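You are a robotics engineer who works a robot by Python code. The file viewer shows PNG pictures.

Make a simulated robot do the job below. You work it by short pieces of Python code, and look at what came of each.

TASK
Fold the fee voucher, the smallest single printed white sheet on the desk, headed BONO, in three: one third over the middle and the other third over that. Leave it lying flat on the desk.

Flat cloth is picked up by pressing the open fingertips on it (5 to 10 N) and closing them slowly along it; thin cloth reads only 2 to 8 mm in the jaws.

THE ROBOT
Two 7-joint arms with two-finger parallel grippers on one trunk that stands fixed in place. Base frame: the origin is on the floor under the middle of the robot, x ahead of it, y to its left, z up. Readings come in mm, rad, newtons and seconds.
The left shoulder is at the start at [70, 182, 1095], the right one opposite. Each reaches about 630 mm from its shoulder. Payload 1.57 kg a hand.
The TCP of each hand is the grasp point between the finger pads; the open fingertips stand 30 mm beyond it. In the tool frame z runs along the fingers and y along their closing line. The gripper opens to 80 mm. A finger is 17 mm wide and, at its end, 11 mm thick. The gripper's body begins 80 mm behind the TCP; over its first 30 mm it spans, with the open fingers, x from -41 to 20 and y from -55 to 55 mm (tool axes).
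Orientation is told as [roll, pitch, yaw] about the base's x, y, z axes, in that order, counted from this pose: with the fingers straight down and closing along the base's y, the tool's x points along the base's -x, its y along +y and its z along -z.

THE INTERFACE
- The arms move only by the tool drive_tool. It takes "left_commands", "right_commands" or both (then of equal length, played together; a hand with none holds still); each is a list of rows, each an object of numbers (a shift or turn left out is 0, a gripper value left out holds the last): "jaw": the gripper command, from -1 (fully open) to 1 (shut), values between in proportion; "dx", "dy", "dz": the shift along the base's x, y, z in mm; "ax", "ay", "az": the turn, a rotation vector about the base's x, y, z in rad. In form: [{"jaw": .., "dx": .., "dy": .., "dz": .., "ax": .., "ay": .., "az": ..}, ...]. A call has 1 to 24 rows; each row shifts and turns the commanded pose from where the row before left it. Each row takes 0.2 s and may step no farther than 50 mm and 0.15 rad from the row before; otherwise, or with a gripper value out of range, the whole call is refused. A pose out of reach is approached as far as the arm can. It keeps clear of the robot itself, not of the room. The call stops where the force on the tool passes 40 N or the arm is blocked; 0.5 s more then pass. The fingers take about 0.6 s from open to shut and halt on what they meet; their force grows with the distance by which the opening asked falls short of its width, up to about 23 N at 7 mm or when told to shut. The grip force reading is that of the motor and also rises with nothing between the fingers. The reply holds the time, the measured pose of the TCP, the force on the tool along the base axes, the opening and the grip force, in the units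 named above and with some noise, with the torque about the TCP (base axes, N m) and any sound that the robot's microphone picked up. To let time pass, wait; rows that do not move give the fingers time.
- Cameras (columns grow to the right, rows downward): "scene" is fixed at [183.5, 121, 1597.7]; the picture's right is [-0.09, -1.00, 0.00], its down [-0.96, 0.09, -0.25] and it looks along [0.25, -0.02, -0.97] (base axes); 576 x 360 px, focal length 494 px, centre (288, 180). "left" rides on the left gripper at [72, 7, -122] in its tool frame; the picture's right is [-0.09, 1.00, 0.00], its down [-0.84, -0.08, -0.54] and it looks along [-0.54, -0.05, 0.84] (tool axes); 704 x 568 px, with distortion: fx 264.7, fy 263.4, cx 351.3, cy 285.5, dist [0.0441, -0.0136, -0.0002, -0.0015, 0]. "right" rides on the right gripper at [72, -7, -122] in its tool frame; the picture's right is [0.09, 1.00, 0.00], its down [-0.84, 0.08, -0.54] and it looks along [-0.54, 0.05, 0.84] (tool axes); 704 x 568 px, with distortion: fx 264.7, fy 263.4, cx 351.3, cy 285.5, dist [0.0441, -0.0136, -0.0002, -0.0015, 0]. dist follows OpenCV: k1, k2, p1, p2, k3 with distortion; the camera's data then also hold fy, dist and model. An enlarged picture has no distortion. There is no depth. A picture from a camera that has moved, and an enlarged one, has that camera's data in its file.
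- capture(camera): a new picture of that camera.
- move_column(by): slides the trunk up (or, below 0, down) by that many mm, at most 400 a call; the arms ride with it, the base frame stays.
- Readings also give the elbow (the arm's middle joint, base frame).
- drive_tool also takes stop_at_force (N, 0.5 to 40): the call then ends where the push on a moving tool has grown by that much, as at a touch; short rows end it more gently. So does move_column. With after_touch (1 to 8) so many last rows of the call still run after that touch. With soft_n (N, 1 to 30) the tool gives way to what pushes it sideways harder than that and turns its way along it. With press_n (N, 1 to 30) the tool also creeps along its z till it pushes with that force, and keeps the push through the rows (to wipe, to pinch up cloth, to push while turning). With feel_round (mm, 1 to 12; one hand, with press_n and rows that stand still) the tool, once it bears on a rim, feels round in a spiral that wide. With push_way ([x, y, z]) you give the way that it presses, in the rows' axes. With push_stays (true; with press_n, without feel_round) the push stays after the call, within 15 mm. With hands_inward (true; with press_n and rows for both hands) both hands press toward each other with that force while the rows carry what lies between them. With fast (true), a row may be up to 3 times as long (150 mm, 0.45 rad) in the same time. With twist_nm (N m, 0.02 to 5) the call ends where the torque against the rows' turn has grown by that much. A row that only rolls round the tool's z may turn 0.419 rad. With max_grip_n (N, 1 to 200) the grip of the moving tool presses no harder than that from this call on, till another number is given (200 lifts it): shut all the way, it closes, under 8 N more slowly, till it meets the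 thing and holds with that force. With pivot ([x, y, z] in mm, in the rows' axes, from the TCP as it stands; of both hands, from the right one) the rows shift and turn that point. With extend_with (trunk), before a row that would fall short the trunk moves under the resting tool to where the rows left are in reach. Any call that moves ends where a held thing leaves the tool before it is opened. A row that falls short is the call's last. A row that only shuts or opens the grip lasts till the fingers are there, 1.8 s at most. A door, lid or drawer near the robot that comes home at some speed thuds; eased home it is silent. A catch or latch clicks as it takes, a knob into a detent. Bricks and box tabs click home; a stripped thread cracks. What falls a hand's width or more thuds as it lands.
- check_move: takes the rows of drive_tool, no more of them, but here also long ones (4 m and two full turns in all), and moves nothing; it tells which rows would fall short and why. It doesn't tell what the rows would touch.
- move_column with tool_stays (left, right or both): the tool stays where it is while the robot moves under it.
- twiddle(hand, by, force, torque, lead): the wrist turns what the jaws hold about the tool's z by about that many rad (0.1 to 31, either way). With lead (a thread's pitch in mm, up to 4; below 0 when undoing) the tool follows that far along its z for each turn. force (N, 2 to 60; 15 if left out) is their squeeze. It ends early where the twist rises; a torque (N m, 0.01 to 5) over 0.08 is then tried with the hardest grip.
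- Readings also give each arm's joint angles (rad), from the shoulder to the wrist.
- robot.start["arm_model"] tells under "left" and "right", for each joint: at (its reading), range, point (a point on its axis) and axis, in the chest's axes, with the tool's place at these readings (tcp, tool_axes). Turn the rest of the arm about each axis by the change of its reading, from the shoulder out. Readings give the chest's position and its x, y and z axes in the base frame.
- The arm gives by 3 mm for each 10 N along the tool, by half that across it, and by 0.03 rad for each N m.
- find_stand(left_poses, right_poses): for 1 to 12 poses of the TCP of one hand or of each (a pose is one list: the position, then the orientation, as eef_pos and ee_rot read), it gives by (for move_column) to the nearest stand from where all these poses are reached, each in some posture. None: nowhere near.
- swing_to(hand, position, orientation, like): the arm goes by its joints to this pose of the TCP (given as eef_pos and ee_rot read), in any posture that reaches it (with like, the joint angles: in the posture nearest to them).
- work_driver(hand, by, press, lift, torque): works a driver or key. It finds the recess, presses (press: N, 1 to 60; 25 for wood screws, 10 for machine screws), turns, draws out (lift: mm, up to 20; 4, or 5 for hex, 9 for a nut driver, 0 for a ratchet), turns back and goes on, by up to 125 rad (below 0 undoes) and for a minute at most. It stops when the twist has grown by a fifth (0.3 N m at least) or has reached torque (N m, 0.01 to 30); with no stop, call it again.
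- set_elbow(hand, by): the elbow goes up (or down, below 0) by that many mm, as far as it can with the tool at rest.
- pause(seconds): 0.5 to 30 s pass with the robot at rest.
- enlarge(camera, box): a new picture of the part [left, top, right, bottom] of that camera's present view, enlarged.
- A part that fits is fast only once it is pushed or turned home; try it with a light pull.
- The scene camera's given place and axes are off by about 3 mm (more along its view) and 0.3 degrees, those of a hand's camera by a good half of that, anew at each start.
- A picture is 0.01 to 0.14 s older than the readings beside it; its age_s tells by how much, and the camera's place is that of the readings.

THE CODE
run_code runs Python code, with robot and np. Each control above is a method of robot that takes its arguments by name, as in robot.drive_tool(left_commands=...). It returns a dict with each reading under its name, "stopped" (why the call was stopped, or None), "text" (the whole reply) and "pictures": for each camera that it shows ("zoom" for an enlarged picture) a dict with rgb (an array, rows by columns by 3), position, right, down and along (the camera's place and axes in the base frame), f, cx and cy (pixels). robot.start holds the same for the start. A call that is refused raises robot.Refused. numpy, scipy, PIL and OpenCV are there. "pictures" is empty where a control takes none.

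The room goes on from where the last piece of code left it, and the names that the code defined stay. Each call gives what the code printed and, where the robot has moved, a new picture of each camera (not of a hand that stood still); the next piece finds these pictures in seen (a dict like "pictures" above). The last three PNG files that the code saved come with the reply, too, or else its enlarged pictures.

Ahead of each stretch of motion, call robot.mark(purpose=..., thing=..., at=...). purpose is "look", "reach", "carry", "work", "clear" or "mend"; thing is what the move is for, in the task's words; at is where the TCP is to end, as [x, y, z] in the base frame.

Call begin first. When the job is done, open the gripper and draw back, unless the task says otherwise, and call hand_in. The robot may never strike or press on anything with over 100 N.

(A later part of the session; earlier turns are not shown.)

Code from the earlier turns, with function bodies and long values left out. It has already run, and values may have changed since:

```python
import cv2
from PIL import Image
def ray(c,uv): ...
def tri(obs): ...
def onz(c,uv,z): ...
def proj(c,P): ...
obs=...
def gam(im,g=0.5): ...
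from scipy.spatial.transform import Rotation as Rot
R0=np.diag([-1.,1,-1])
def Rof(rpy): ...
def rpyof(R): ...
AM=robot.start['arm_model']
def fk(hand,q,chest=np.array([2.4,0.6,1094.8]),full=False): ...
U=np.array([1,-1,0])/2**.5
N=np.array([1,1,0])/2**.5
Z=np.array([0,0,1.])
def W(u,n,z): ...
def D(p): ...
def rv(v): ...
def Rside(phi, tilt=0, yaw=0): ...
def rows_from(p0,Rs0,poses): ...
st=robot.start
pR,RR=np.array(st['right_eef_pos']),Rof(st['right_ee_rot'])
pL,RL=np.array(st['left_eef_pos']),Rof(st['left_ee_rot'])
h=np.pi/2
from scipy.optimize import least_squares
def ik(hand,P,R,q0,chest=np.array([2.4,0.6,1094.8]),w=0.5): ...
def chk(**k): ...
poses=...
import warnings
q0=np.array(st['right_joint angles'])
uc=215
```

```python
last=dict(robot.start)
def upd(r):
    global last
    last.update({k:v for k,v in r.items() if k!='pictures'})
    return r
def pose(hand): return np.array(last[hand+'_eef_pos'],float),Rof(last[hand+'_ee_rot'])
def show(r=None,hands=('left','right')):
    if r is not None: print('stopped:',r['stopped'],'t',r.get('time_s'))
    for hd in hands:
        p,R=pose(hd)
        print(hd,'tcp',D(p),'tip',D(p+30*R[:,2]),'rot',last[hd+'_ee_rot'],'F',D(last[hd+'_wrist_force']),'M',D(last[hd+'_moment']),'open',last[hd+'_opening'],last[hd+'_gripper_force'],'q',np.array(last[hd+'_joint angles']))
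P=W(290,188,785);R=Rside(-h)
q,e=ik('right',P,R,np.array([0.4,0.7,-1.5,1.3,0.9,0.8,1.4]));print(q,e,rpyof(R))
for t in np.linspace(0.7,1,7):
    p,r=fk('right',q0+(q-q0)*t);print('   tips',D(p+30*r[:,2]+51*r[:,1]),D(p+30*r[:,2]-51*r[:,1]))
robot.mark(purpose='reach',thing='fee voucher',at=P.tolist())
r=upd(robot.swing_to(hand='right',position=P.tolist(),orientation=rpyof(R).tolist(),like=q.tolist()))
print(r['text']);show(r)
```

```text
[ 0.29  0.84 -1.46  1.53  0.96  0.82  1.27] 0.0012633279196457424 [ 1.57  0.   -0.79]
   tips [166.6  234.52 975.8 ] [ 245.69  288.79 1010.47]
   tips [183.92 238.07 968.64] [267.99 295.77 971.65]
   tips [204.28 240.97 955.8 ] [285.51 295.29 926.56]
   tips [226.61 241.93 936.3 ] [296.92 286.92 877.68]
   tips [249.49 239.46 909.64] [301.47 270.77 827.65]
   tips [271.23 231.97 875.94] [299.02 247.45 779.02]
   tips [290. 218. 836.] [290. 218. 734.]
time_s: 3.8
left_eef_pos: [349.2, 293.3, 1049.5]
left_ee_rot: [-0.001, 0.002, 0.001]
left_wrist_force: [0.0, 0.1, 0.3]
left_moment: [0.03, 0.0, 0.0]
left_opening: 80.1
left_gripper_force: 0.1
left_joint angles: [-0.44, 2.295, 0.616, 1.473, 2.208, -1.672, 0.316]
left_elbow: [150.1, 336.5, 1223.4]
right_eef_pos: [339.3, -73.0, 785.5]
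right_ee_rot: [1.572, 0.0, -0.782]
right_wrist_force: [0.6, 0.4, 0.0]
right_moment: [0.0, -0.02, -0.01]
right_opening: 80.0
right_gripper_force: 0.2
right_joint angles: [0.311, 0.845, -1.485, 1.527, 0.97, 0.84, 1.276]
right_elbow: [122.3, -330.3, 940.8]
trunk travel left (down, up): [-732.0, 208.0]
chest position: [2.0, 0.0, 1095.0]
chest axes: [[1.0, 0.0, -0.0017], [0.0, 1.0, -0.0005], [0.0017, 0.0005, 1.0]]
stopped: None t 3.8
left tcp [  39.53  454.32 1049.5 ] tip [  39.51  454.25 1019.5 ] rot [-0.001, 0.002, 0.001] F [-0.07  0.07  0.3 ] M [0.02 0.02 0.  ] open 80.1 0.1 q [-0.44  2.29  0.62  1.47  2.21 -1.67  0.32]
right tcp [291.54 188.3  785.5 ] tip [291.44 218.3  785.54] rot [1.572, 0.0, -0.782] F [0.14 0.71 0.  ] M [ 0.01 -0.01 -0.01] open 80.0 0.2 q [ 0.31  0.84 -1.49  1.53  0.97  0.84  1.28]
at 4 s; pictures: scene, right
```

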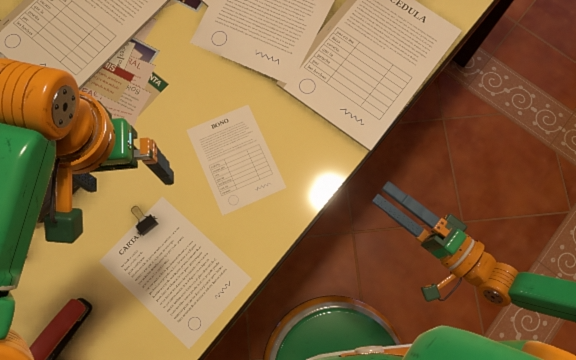

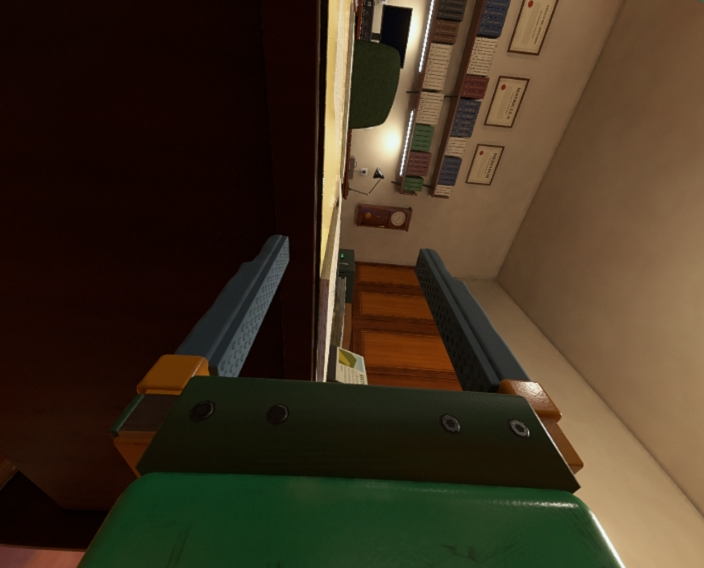

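```python
def onn(c,uv,n):
    o,d=ray(c,uv);return o+d*(n-o@N)/(d@N)
def projv(c,P):
    q=P-c['position'];w=q@c['along']
    x=q@c['right']/w;y=q@c['down']/w
    if c.get('dist') is not None:
        k1,k2,p1,p2,k3=c['dist'];r2=x*x+y*y;s=1+k1*r2+k2*r2*r2
        x,y=x*s+2*p1*x*y+p2*(r2+2*x*x),y*s+p1*(r2+2*y*y)+2*p2*x*y
        return c['cx']+c['f']*x,c['cy']+c['fy']*y
    return c['cx']+c['f']*x,c['cy']+c['f']*y
def rect(c,kind,val,ar,br,s=5,g=1.0,name=None,grid=10):
    # kind 'z': plan view (u right, n up); kind 'n': elevation (u right, z up)
    a=np.arange(ar[0],ar[1],1/s);b=np.arange(br[1],br[0],-1/s);A,B=np.meshgrid(a,b)
    P=A[...,None]*U+(B[...,None]*N+val*Z if kind=='z' else B[...,None]*Z+val*N)
    mx,my=projv(c,P)
    im=gam(cv2.remap(c['rgb'],(mx-.5).astype(np.float32),(my-.5).astype(np.float32),cv2.INTER_CUBIC),g).copy()
    for x in range(int(np.ceil(ar[0]/grid))*grid,int(ar[1]),grid):
        X=int((x-ar[0])*s)
        cv2.putText(im,str(x),(X-12,12),0,0.38,(0,255,255),1)
        for y in range(int(np.ceil(br[0]/grid))*grid,int(br[1]),grid):
            Y=int((br[1]-y)*s);cv2.drawMarker(im,(X,Y),(0,160,255),cv2.MARKER_CROSS,4,1)
    for y in range(int(np.ceil(br[0]/grid))*grid,int(br[1]),grid):
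        cv2.putText(im,str(y),(0,int((br[1]-y)*s)+4),0,0.38,(0,255,255),1)
    if name: Image.fromarray(im).save(name)
    return im
def zoomon(cam,pts,pad=4):
    c=robot.capture(camera=cam)['pictures'][cam]
    uv=np.array([proj(c,p) for p in pts]);H,Wd=c['rgb'].shape[:2]
    lo=np.maximum(uv.min(0)-pad,0);hi=np.minimum(uv.max(0)+pad,[Wd,H])
    return robot.enlarge(camera=cam,box=[int(lo[0]),int(lo[1]),int(hi[0]),int(hi[1])])['pictures']['zoom']
def view(cam,kind,val,ar,br,name,s=5,g=0.8):
    pts=[W(a,b,val) if kind=='z' else W(a,val,b) for a in ar for b in br]
    z=zoomon(cam,pts);rect(z,kind,val,ar,br,s,g,name);return z
view('right','n',279.5,(170,290),(725,795),'a.png',s=7,g=0.5)
def Rdown(yaw,lean=0): return rv(N*lean)@rv(Z*yaw)@R0
pR,RR=pose('right');pL,RL=pose('left')
uc=215
Rd=Rdown(-np.pi/4)
RP=[(pR,RR),(pR,RR),(W(uc+75,241,761),Rside(-h)),(W(uc+28,241,820),Rside(-2*h)),(W(uc-18,241,805),Rside(h)),(W(uc-18,241,775),Rside(h)),(W(uc-18,266,775),Rside(h)),(W(uc-18,266,775),Rside(h)),(W(uc-18,266,775),Rside(h)),(W(uc-18,266,775),Rside(h)),
    (W(uc-18,205,775),Rside(h)),(W(uc-75,205,761),Rside(h)),(W(uc-75,241,761),Rside(h)),(W(uc-28,241,820),Rside(2*h)),(W(uc+15,241,805),Rside(-h)),(W(uc+15,241,775),Rside(-h))]
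LP=[(np.array([388,188,791.]),Rdown(0.33))]+[(W(uc-55,324,791),Rd)]*5+[(W(uc-55,349,791),Rd),(W(uc-55,349,830),Rd),(W(uc+28,349,830),Rd),(W(uc+28,349,791),Rd),(W(uc+28,349,791),Rd)]+[(W(uc+33,324,791),Rd)]*5
print(chk(right_commands=rows_from(pR,RR,RP),left_commands=rows_from(pL,RL,LP)))
```

```text
left hand would fall short: row 1, 2, 3, 4, 5, 6, 7, 8, 9, 10, 11, 12, 13, 14, 15, 16 (row 1: joint 1, 2 at its end (1 is at the shoulder); short by 30.0 mm and 0.035 rad; another posture of the arm reaches the last pose; with extend_with the robot looks for a place from which the rows are in reach)
at 4 s; pictures: scene, a.png
```

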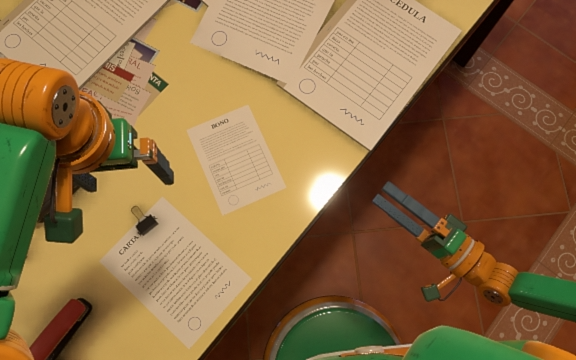

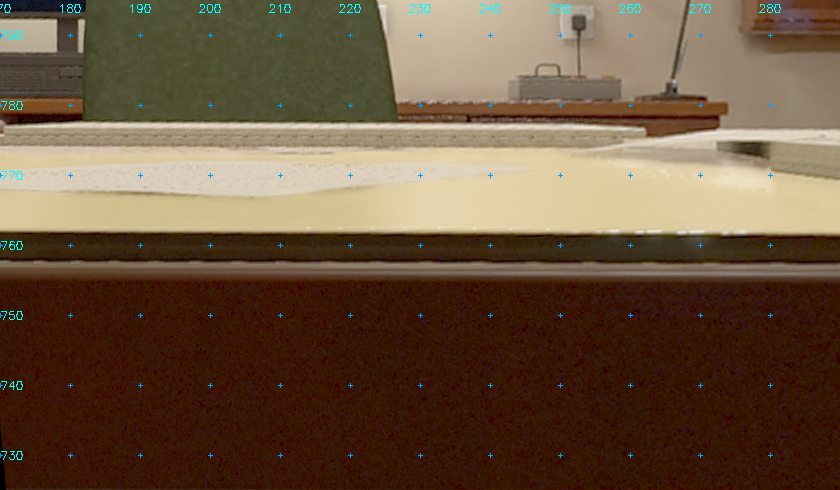

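```python
ZD=761.7
CC={k:np.mean([onz(c,uv,ZD+0.3) for c,uv in o],0) for k,o in obs.items()}
for k in CC: print(k,CC[k],D(CC[k]))
cen=np.mean(list(CC.values()),0)
ax=(CC['TL']+CC['TR']-CC['BL']-CC['BR']);ax/=np.linalg.norm(ax);lat=np.cross(Z,ax);yaw0=np.arctan2(ax[1],ax[0]);print(cen,np.degrees(yaw0))
Hp=cen-55*ax+20*lat
qL0=np.array(last['left_joint angles'])
PL=np.r_[Hp[:2],860]
rng=np.random.default_rng(0)
sol=[]
rg=np.array(AM['left']['range'])
for i in range(60):
    s=rng.uniform(rg[:,0],rg[:,1])
    q,e=ik('left',PL,Rdown(yaw0),s)
    if e<0.5: sol.append(q)
sol.sort(key=lambda q:(q[2]))
for q in sol: print(q,round(np.linalg.norm(q-qL0),2),fk('left',q,full=True)[2][3])
```

```text
TL [511.53 273.29 762.  ] [168.46 554.96 762.  ]
TR [548.5  160.51 762.  ] [274.35 501.35 762.  ]
BR [389.27 105.1  762.  ] [200.94 349.57 762.  ]
BL [350.92 217.85 762.  ] [ 94.09 402.18 762.  ]
[450.06 189.19 762.  ] 19.11535595348233
[ 2.09  0.55 -2.52  1.62 -1.06  0.97 -2.12] 6.55 [ 246.09  284.16 1175.5 ]
[ 2.04  0.6  -2.42  1.61  1.99 -1.03  1.06] 4.39 [ 245.13  292.7  1165.63]
[ 1.83  0.74 -2.06  1.62 -1.38  1.25 -2.01] 6.45 [ 241.72  313.2  1129.52]
[ 1.82  0.74 -2.06  1.61  1.75 -1.25  1.14] 3.97 [ 241.7   313.42 1128.76]
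[ 1.79  0.75 -2.    1.61  1.73 -1.28  1.14] 3.91 [ 241.25  315.22 1123.62]
[ 1.61  0.79 -1.74  1.61  1.59 -1.43  1.15] 3.63 [ 239.09  320.88 1097.89]
[ 1.42  0.79 -1.47  1.61  1.47 -1.57  1.15] 3.37 [ 237.09  321.49 1072.36]
[ 1.37  0.79 -1.39  1.61 -1.71  1.61 -2.  ] 6.41 [ 236.49  320.82 1065.02]
[ 1.27  0.77 -1.25  1.61 -1.78  1.69 -2.01] 6.43 [ 235.46  318.26 1050.8 ]
[ 1.13  0.72 -1.03  1.61  1.25 -1.81  1.1 ] 3.04 [ 234.04  311.45 1029.89]
[ 0.98  0.64 -0.8   1.61  1.09 -1.94  1.04] 2.94 [ 232.53  298.56 1005.99]
[ 0.97  0.63 -0.78  1.61  1.08 -1.96  1.03] 2.93 [ 232.4   297.   1003.73]
[ 0.97  0.63 -0.78  1.61  1.08 -1.96  1.03] 2.93 [ 232.4   297.   1003.72]
[ 0.97  0.63 -0.78  1.61  1.08 -1.96  1.03] 2.93 [ 232.4   297.   1003.72]
[ 0.97  0.63 -0.78  1.61  1.08 -1.96  1.03] 2.93 [ 232.4   297.   1003.72]
[ 0.97  0.63 -0.78  1.61  1.08 -1.96  1.03] 2.93 [ 232.4   297.   1003.72]
[ 0.97  0.63 -0.78  1.61  1.08 -1.96  1.03] 2.93 [ 232.4   297.   1003.72]
[ 0.97  0.63 -0.78  1.61 -2.06  1.96 -2.11] 6.64 [ 232.36  296.96 1003.61]
at 4 s; pictures: none, as the robot has not moved
```

```python
for zt in (830,):
  PL=np.r_[Hp[:2],zt]
  for seed in ([1.42,0.79,-1.47,1.61,1.47,-1.57,1.15],[1.7,0.77,-1.9,1.61,1.66,-1.35,1.15]):
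    qL,e=ik('left',PL,Rdown(yaw0),np.array(seed));print(qL,e)
    for t in np.linspace(0,1,9):
        p,r,pts,_=fk('left',qL0+(qL-qL0)*t,full=True)
        d=(PL-pL)/np.linalg.norm(PL-pL)
        print('   tip',p+30*r[:,2],'z',r[:,2],'elb',pts[3],'off',round(np.linalg.norm(np.cross(p-pL,d))))
zz=robot.enlarge(camera='left',box=[470,0,704,190])
```

```text
[ 1.35  0.78 -1.5   1.59  1.42 -1.49  1.14] 0.0001630381783378999
   tip [ 347.39  291.92 1021.63] z [ 0.  0. -1.] elb [ 151.63  336.21 1227.28] off 3
   tip [ 326.75  357.47 1003.98] z [ 0.05 -0.03 -1.  ] elb [ 115.19  365.18 1206.06] off 69
   tip [304.69 391.53 963.6 ] z [ 0.06 -0.09 -0.99] elb [  91.14  386.08 1171.33] off 125
   tip [294.06 391.77 911.02] z [ 0.05 -0.19 -0.98] elb [  84.03  397.66 1129.7 ] off 155
   tip [298.77 363.27 860.29] z [ 0.01 -0.27 -0.96] elb [  95.1   399.34 1089.23] off 155
   tip [315.25 316.61 822.02] z [-0.04 -0.3  -0.95] elb [ 121.99  391.27 1057.65] off 129
   tip [337.57 264.8  800.09] z [-0.08 -0.27 -0.96] elb [ 159.32  374.28 1040.84] off 88
   tip [362.57 219.87 793.33] z [-0.08 -0.17 -0.98] elb [ 199.99  349.76 1041.69] off 43
   tip [391.54 190.08 800.  ] z [-0.  0. -1.] elb [ 236.63  319.45 1059.82] off 0
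[ 1.63  0.75 -1.92  1.59  1.62 -1.27  1.15] 0.00015197808741763817
   tip [ 347.39  291.92 1021.63] z [ 0.  0. -1.] elb [ 151.63  336.21 1227.28] off 3
   tip [ 327.19  357.89 1002.48] z [ 0.07 -0.05 -1.  ] elb [ 111.32  366.16 1205.96] off 70
   tip [307.5  387.28 957.84] z [ 0.1  -0.15 -0.98] elb [  86.07  387.4  1169.01] off 124
   tip [302.18 377.44 901.78] z [ 0.09 -0.27 -0.96] elb [  81.34  398.47 1125.4 ] off 147
   tip [312.33 336.13 851.53] z [ 0.06 -0.37 -0.93] elb [  97.68  398.9  1085.66] off 135
   tip [330.07 279.07 817.32] z [-0.01 -0.41 -0.91] elb [ 130.65  389.2  1059.27] off 99
   tip [347.91 225.37 799.35] z [-0.07 -0.36 -0.93] elb [ 172.14  370.74 1052.32] off 57
   tip [366.   192.18 793.4 ] z [-0.08 -0.22 -0.97] elb [ 212.64  345.45 1066.43] off 26
   tip [391.54 190.08 800.  ] z [-0.  0. -1.] elb [ 243.43  315.41 1098.95] off 0
at 4 s; pictures: 028_zoom.png
```

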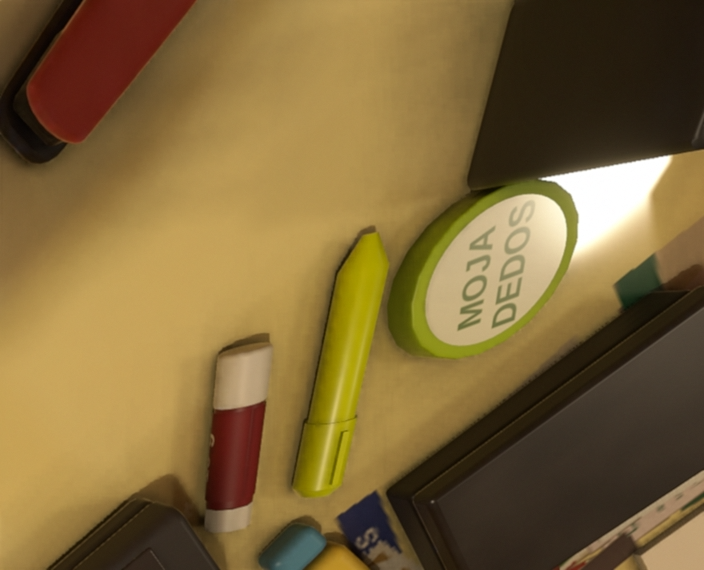

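```python
PL=np.r_[Hp[:2],850]
qL,e=ik('left',PL,Rdown(yaw0),np.array([1.5,0.79,-1.6,1.61,1.47,-1.5,1.15]))
robot.mark(purpose='reach',thing='fee voucher',at=[float(Hp[0]),float(Hp[1]),792.0])
r=upd(robot.swing_to(hand='left',position=PL.tolist(),orientation=[0,0,float(yaw0)],like=qL.tolist()))
show(r)
pR,RR=pose('right');pL,RL=pose('left')
print(chk(right_commands=rows_from(pR,RR,RP),left_commands=rows_from(pL,RL,LP)))
```

```text
stopped: None t 7.8
left tcp [142.41 410.4  851.1 ] tip [142.33 410.31 821.1 ] rot [0.001, 0.004, 0.332] F [-0.14  0.28  0.  ] M [-0.01 -0.01 -0.01] open 80.1 0.1 q [ 1.44  0.8  -1.53  1.62  1.48 -1.52  1.16]
right tcp [289.77 188.09 785.1 ] tip [289.67 218.09 785.08] rot [1.57, 0.0, -0.782] F [ 0.21 -0.64  0.2 ] M [-0.02  0.02 -0.01] open 80.0 0.1 q [ 0.3   0.85 -1.48  1.54  0.98  0.83  1.26]
every row is in reach
at 8 s; pictures: scene, left
```

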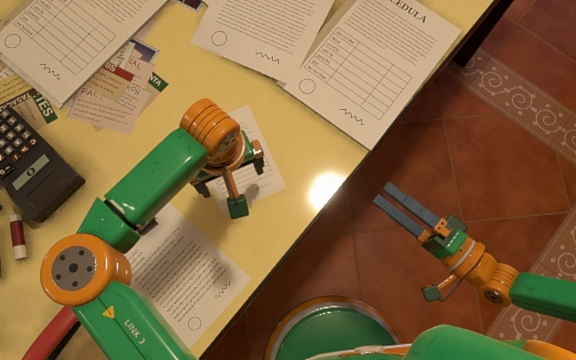

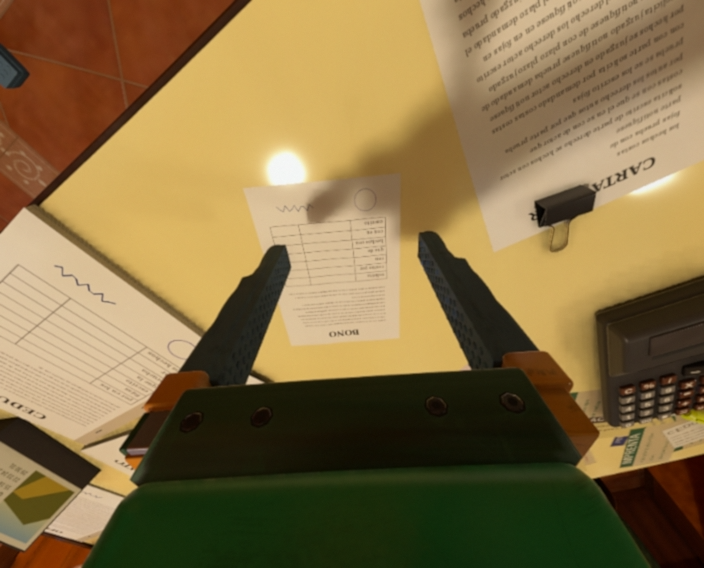

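```python
cl=seen['left']
for k,uv in dict(BR=(244.5,189),BL=(401,174),TL=(400,338),TR=(291.5,346.5)).items(): print(k,onz(cl,uv,762),CC[k])
def jawof(mm): return 1-2*mm/80.
CMD={'left':pose('left'),'right':pose('right')}
def seg(a,b,n,jaw=None,ease=True):
    out=[];w=Rot.from_matrix(b[1]@a[1].T).as_rotvec()
    for i in range(1,n+1):
        t=i/n
        if ease: t=0.5*t+0.5*(0.5-0.5*np.cos(np.pi*t))
        out.append((a[0]+(b[0]-a[0])*t,rv(w*t)@a[1],jaw))
    return out
def go(left=None,right=None,**k):
    a={}
    if left is not None: a['left_commands']=rows_from(*pose('left'),left)
    if right is not None: a['right_commands']=rows_from(*pose('right'),right)
    r=upd(robot.drive_tool(**a,**k));show(r,[hd for hd,v in (('left',left),('right',right)) if v is not None]);return r
r=go(left=seg(pose('left'),(np.r_[Hp[:2],797],Rdown(yaw0)),4,jawof(50)))
r=upd(robot.drive_tool(left_commands=[dict(dz=-1.0)]*9,stop_at_force=2.5));show(r,['left']);print(r['text'])
```

```text
BR [387.71 105.5  762.  ] [389.27 105.1  762.  ]
BL [349.39 216.68 762.  ] [350.92 217.85 762.  ]
TL [506.37 271.09 762.  ] [511.53 273.29 762.  ]
TR [546.33 159.28 762.  ] [548.5  160.51 762.  ]
stopped: None t 9.1
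left tcp [141.99 411.82 796.  ] tip [142.05 411.82 766.  ] rot [-0.002, -0.001, 0.33] F [ 0.07  0.49 -0.7 ] M [0.   0.   0.02] open 49.8 0.1 q [ 1.3   0.77 -1.57  1.55  1.38 -1.38  1.14]
stopped: stopped in row 7 (left hand): the force on the tool changed by as much as was asked; the commanded pose now lies on the row's line, as far along as the tool got t 11.0
left tcp [141.7  411.11 790.3 ] tip [141.8  411.17 760.3 ] rot [-0.002, -0.003, 0.33] F [-0.28 -0.    0.5 ] M [ 0.02 -0.02 -0.01] open 49.8 0.1 q [ 1.29  0.76 -1.57  1.54  1.37 -1.37  1.13]
time_s: 11.0
left_eef_pos: [390.9, 190.5, 790.3]
left_ee_rot: [-0.002, -0.003, 0.33]
left_wrist_force: [-0.2, 0.2, 0.5]
left_moment: [0.0, -0.03, -0.01]
left_opening: 49.8
left_gripper_force: 0.1
left_joint angles: [1.288, 0.763, -1.571, 1.543, 1.367, -1.368, 1.134]
left_elbow: [238.3, 318.8, 1045.7]
right_eef_pos: [337.9, -72.0, 785.2]
right_ee_rot: [1.57, 0.0, -0.782]
right_wrist_force: [-0.1, -0.2, -0.7]
right_moment: [-0.03, 0.02, 0.01]
right_opening: 80.0
right_gripper_force: 0.0
right_joint angles: [0.305, 0.852, -1.482, 1.541, 0.976, 0.834, 1.267]
right_elbow: [119.7, -331.3, 943.2]
left joints allow a turn about the tool's z of: [4.014, -1.92]
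trunk travel left (down, up): [-732.0, 208.0]
chest position: [2.0, 0.2, 1094.0]
chest axes: [[1.0, 0.0, -0.002], [0.0, 1.0, 0.0], [0.002, 0.0, 1.0]]
stopped in row 7 (left hand): the force on the tool changed by as much as was asked; the commanded pose now lies on the row's line, as far along as the tool got
at 11 s; pictures: scene, left
```

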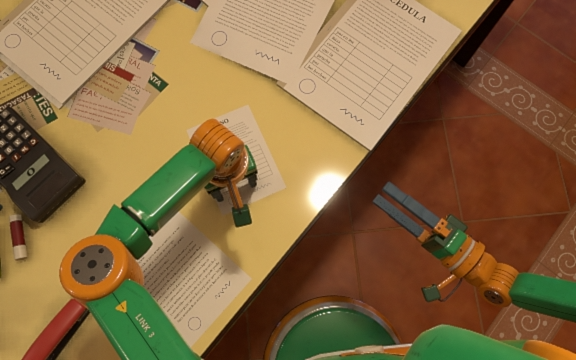

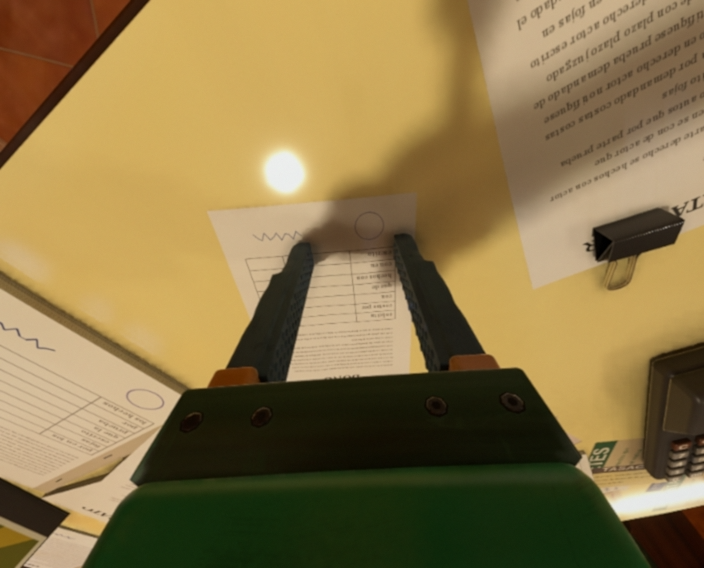

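```python
ZD=760.0
cl=seen['left']
for k,uv in dict(BR=(207.5,211.5),BL=(417.5,193)).items(): print(k,onz(cl,uv,ZD),CC[k])
pL,RL=pose('left')
cen0=np.array([449.3,188.7,pL[2]]);off=pL-cen0;RL0=Rdown(last['left_ee_rot'][2])
cen1=W(215,305,pL[2]);dyaw=-np.pi/4-yaw0
def slide(t):
    Rz=rv(Z*dyaw*t);return (cen0+(cen1-cen0)*t+Rz@off,Rz@RL0)
robot.mark(purpose='carry',thing='fee voucher',at=slide(1)[0].tolist())
ts=[0,0,0,0.02,0.06,0.12,0.18,0.24,0.30,0.36,0.40]
r=go(left=[slide(t) for t in ts],press_n=5,push_stays=True);print(r['text'][-300:])
```

```text
BR [388.62 104.14 760.  ] [389.27 105.1  762.  ]
BL [349.77 217.73 760.  ] [350.92 217.85 762.  ]
stopped: None t 13.6
left tcp [141.92 375.12 790.5 ] tip [142.05 375.19 760.5 ] rot [-0.001, -0.005, -0.107] F [0.49 1.2  5.8 ] M [-0.04 -0.01  0.01] open 49.9 0.1 q [ 1.28  0.77 -1.59  1.72  1.32 -1.38  0.88]
.852, -1.482, 1.539, 0.976, 0.834, 1.267]
right_elbow: [119.7, -331.3, 943.2]
left joints allow a turn about the tool's z of: [3.84, -2.094]
trunk travel left (down, up): [-732.0, 208.0]
chest position: [1.3, -0.6, 1093.7]
chest axes: [[1.0, 0.0, -0.0014], [0.0, 1.0, 0.0001], [0.0014, -0.0001, 1.0]]
at 14 s; pictures: scene, left
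```

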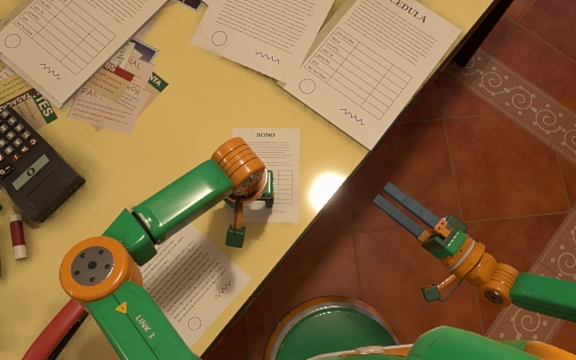

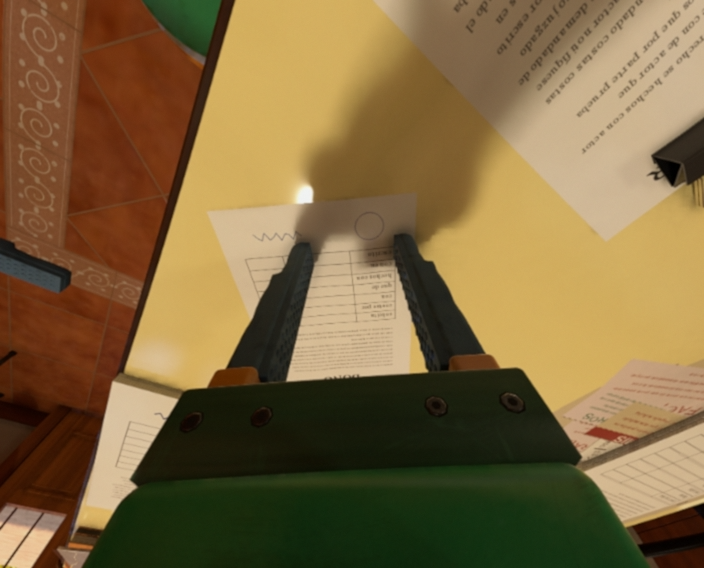

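```python
ts=[0.43,0.49,0.56,0.63,0.70,0.77,0.84,0.90,0.95,0.985,1.0]
r=go(left=[slide(t) for t in ts],press_n=5,push_stays=True)
zs=view('scene','z',760,(110,330),(220,390),'a.png',s=4)
zr=view('right','n',245,(200,320),(730,790),'b.png',s=7)
cl=robot.capture(camera='left')['pictures']['left'];_=rect(cl,'z',760,(110,330),(220,390),4,0.8,'c.png')
```

```text
stopped: None t 16.2
left tcp [160.16 326.75 791.7 ] tip [160.01 326.76 761.7 ] rot [0.0, 0.005, -0.795] F [-1.34  2.05  5.9 ] M [0.   0.   0.04] open 49.9 0.0 q [ 1.29  0.64 -1.64  1.8   1.3  -1.4   0.4 ]
at 16 s; pictures: scene, left, a.png, b.png, c.png
```

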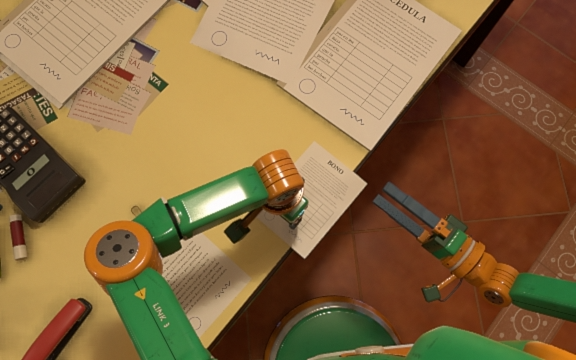

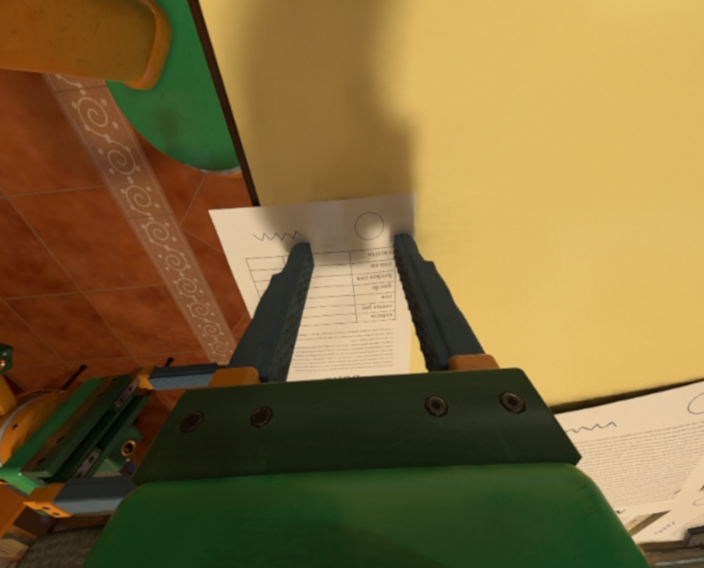

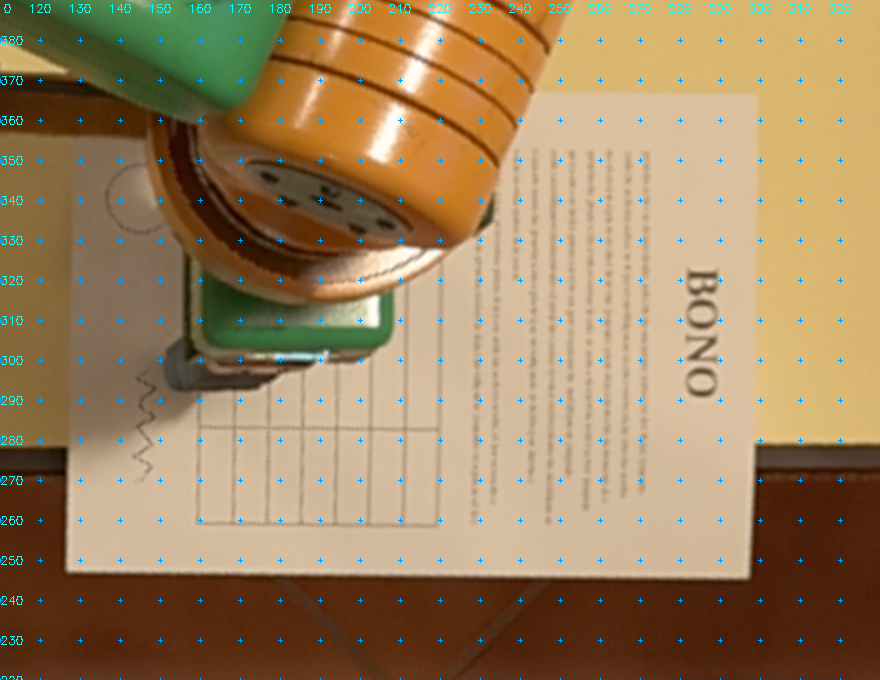

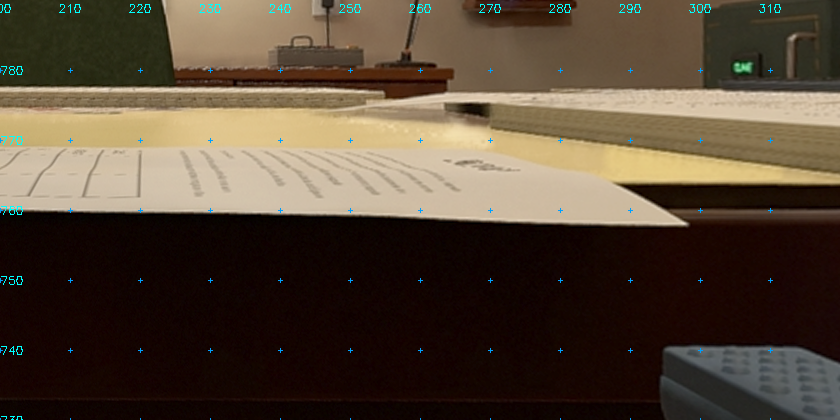

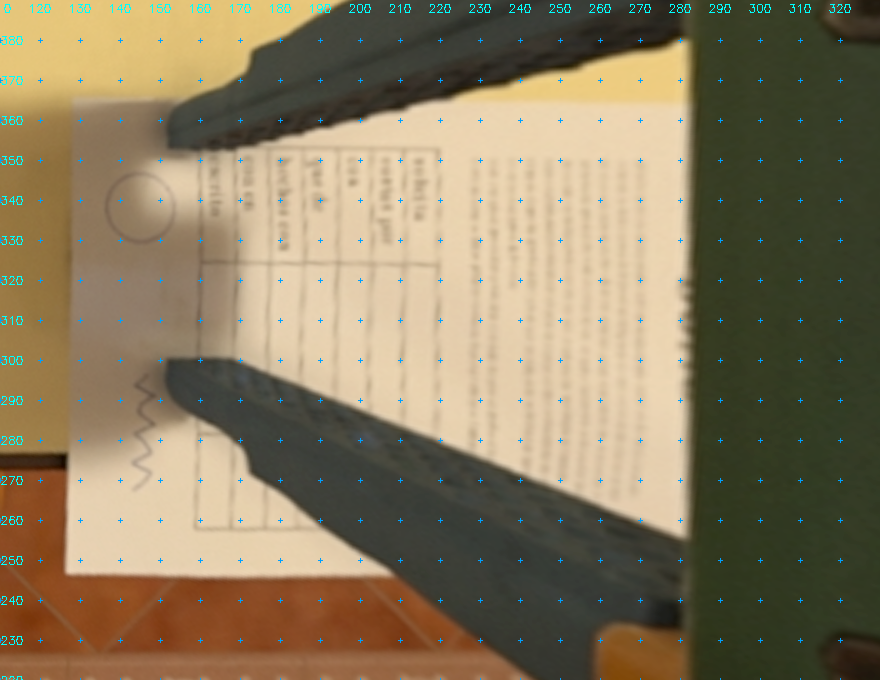

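```python
YS=np.radians(-0.6)
def Rs(phi,tilt=0,yaw=None): return Rside(phi,tilt,YS if yaw is None else yaw)
G=W(288,239,761)
robot.mark(purpose='reach',thing='fee voucher, top third',at=G.tolist())
path=[(W(289.5,190,780),Rs(-h),jawof(26)),(W(289,195,770),Rs(-h)),(W(288.3,203,763),Rs(-h)),(W(288,213,761),Rs(-h)),(W(288,224,761),Rs(-h)),(W(288,233,761),Rs(-h)),(G,Rs(-h))]
r=go(right=path);show(None,['left'])
zr=view('right','n',246,(220,320),(730,790),'b.png',s=8,g=0.6)
zs=view('scene','z',760,(240,330),(220,310),'a.png',s=6)
```

```text
stopped: None t 17.9
right tcp [288.15 239.21 760.4 ] tip [288.46 269.21 760.44] rot [1.572, -0.003, -0.796] F [0.64 0.21 0.3 ] M [-0.03 -0.01 -0.02] open 26.2 0.1 q [ 0.37  0.6  -1.47  1.26  0.96  0.81  1.32]
left tcp [160.44 326.47 791.7 ] tip [160.38 326.5  761.7 ] rot [0.001, 0.002, -0.797] F [-0.14  0.71  5.  ] M [-0.04 -0.01 -0.01] open 50.0 0.0 q [ 1.29  0.64 -1.64  1.81  1.3  -1.4   0.41]
at 18 s; pictures: scene, right, b.png, a.png
```

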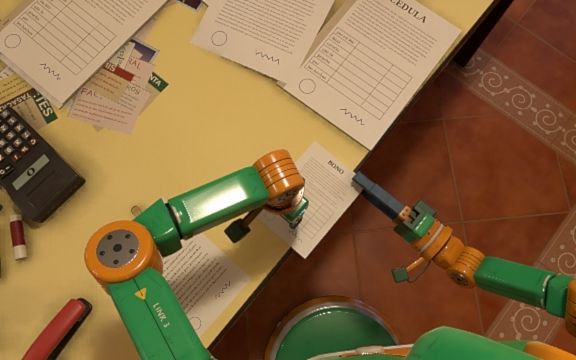

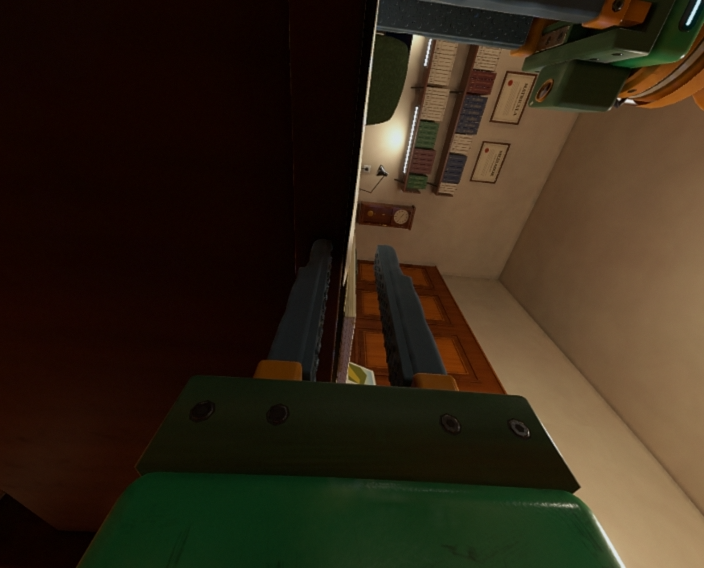

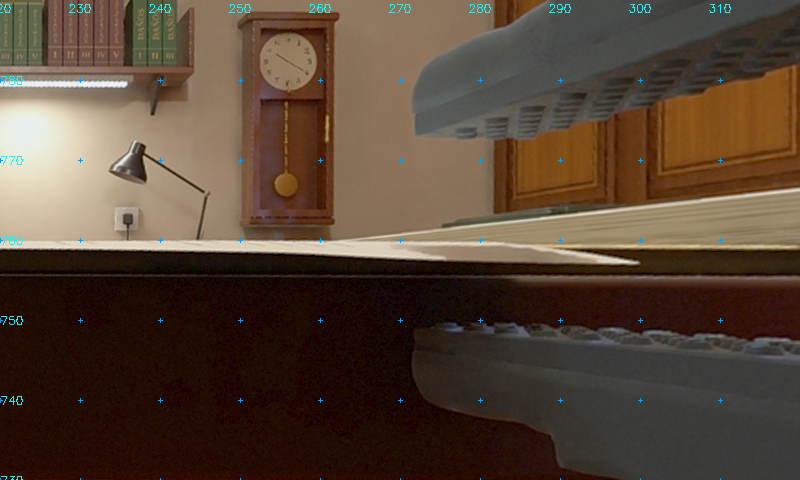

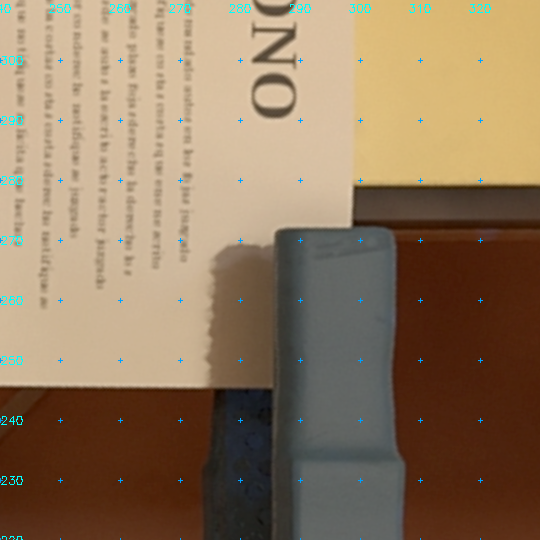

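```python
r=upd(robot.drive_tool(right_commands=[dict(jaw=1.0)]));show(r,['right'])
Us=rv(Z*YS)@U;Ns=rv(Z*YS)@N
G1=pose('right')[0].copy();a1=46.3
def arc(G,a,b,th,sg,ph0):
    # sg=+1: flap lies on the +u side of the fold line
    R_=2*b/max(th,1e-6)
    x=-b+R_*np.sin(th)+(a-b)*np.cos(th); z=R_*(1-np.cos(th))+(a-b)*np.sin(th)
    return (G+sg*Us*(x-a)+Z*z, Rs(ph0-sg*th))
robot.mark(purpose='work',thing='fee voucher, fold top third over the middle',at=(G1-Us*2*a1+Z*13).tolist())
ths=np.radians([3,9,16,24,32,40,48,56,64,72,80,88,96,103,108])
r=go(right=[arc(G1,a1,30,t,1,-h) for t in ths]);show(None,['left'])
zr=view('right','n',246,(150,310),(740,850),'b.png',s=5,g=0.7)
zs=view('scene','z',760,(110,330),(220,390),'a.png',s=4)
```

```text
stopped: None t 18.4
right tcp [287.93 239.   760.3 ] tip [288.25 269.   760.28] rot [1.57, -0.003, -0.796] F [-0.57  0.85 -0.6 ] M [-0.05 -0.02  0.01] open 1.6 22.8 q [ 0.37  0.6  -1.47  1.26  0.96  0.8   1.32]
stopped: None t 21.9
right tcp [236.6  239.57 816.9 ] tip [236.85 269.57 816.89] rot [-1.57, -1.266, 2.347] F [-0.21  0.64  0.3 ] M [-0.01  0.02  0.  ] open 1.6 22.8 q [-0.08  0.58 -0.9   1.76  0.68  0.34 -0.68]
left tcp [160.44 326.47 791.7 ] tip [160.35 326.5  761.7 ] rot [0.001, 0.003, -0.793] F [ 0.64 -1.06  4.4 ] M [-0.01 -0.02  0.01] open 50.0 0.1 q [ 1.29  0.64 -1.63  1.8   1.29 -1.41  0.4 ]
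at 22 s; pictures: scene, right, b.png, a.png
```

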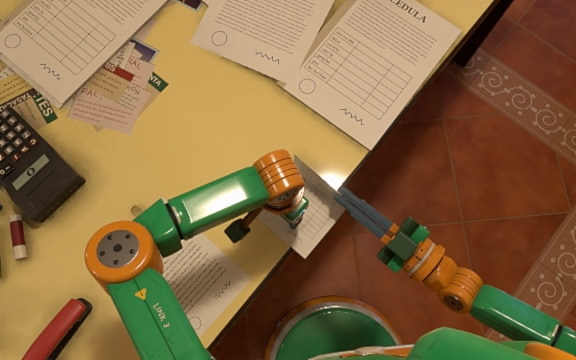

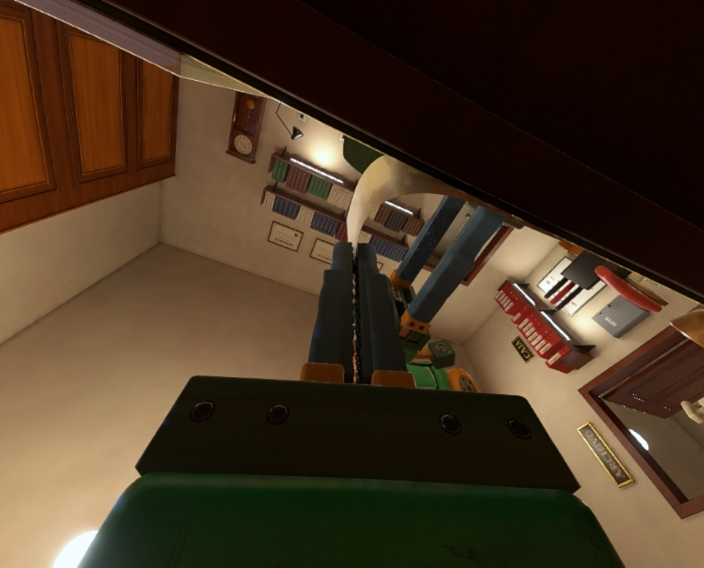

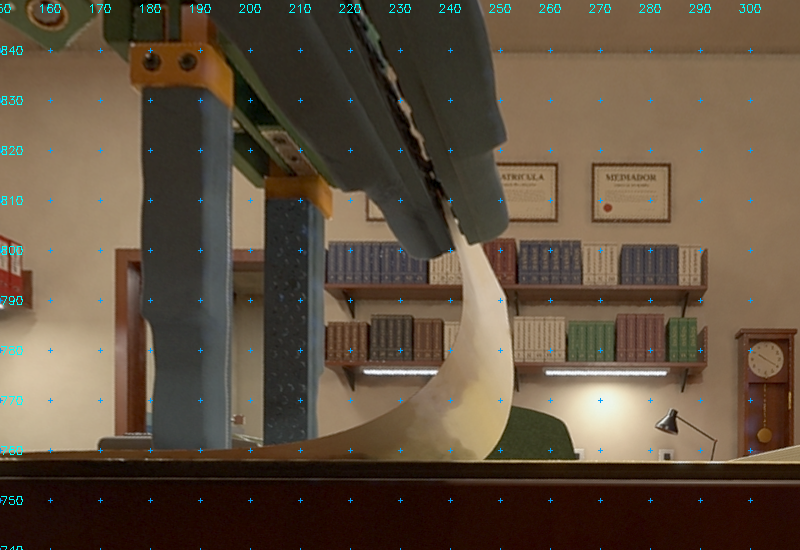

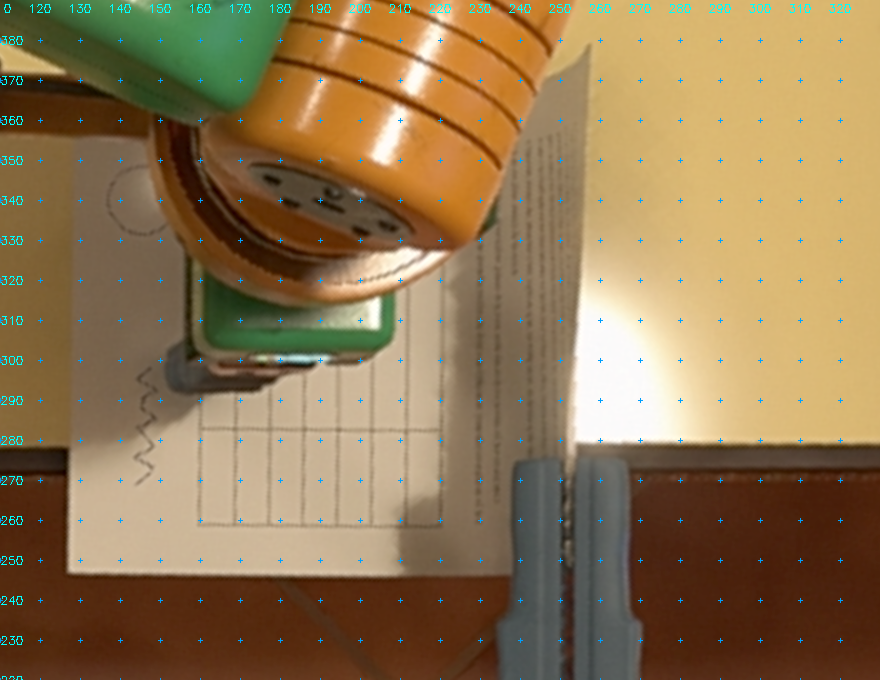

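```python
ths=np.radians([112,119,127,135,143,151,159,166,172,177,180])
path=[arc(G1,a1,30-8*((t-ths[0])/(np.pi-ths[0]))**2,t,1,-h) for t in ths]
E1=G1-Us*(2*a1-3)+Z*16
path+=seg(path[-1],(E1,Rs(h)),3)
r=go(right=path);show(None,['left'])
zr=view('right','n',246,(150,310),(740,830),'b.png',s=5,g=0.7)
zs=view('scene','z',760,(110,330),(220,390),'a.png',s=4)
cl=robot.capture(camera='left')['pictures']['left'];Image.fromarray(cl['rgb']).save('c.png')
```

```text
stopped: None t 25.2
right tcp [198.84 240.13 777.9 ] tip [199.29 270.13 777.94] rot [-1.572, 0.005, 2.341] F [-0.28  0.14  0.4 ] M [0.01 0.01 0.  ] open 1.6 23.4 q [-0.23  0.34 -0.78  1.52  0.13  0.45 -1.62]
left tcp [160.37 326.4  791.7 ] tip [160.34 326.37 761.7 ] rot [-0.001, 0.001, -0.795] F [0.78 0.35 5.4 ] M [-0.06 -0.04  0.06] open 50.0 0.0 q [ 1.29  0.64 -1.63  1.8   1.29 -1.41  0.4 ]
at 25 s; pictures: scene, right, b.png, a.png, c.png
```

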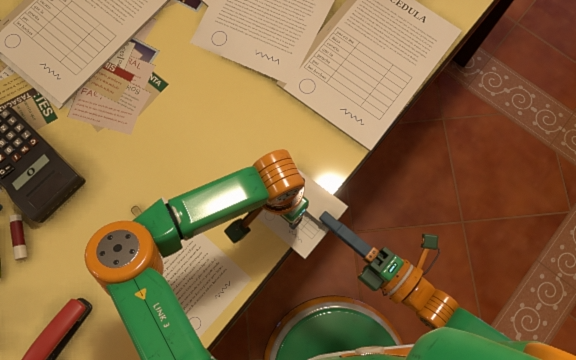

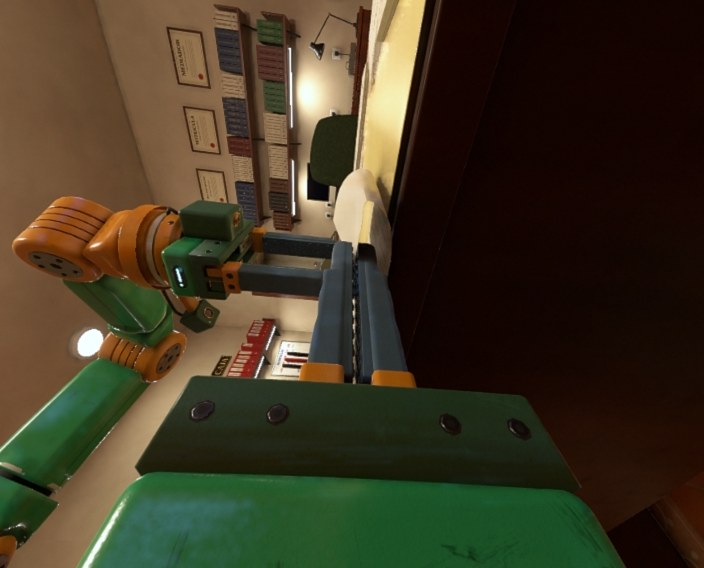

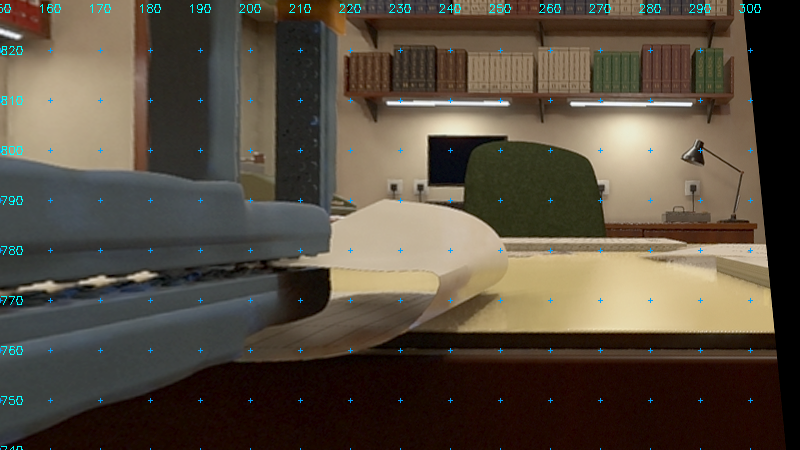

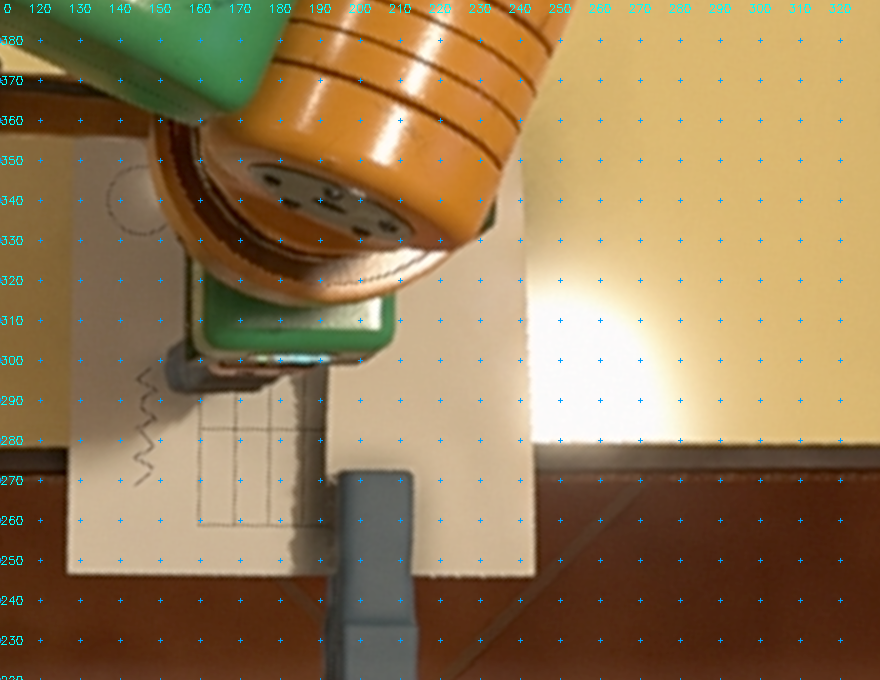

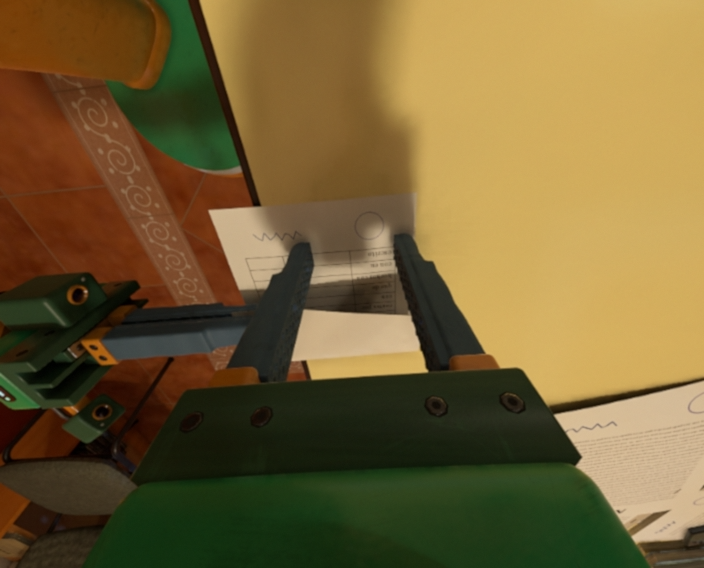

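```python
zr=view('right','n',246,(190,260),(750,795),'b.png',s=14,g=0.8)
cr=robot.capture(camera='right')['pictures']['right'];print(D(cr['position']))
cl=robot.capture(camera='left')['pictures']['left']
zl=robot.enlarge(camera='left',box=[280,270,440,390])['pictures']['zoom'];Image.fromarray(zl['rgb']).save('c.png')
p,e=tri([(zr,proj(zr,W(227.3,246,790.2))),(cl,(411,315.5))]);print(D(p),e)
```

```text
[269.9  117.31 785.2 ]
[189.67 357.47 793.93] [np.float64(0.9), np.float64(0.9)]
at 25 s; pictures: b.png, c.png
```

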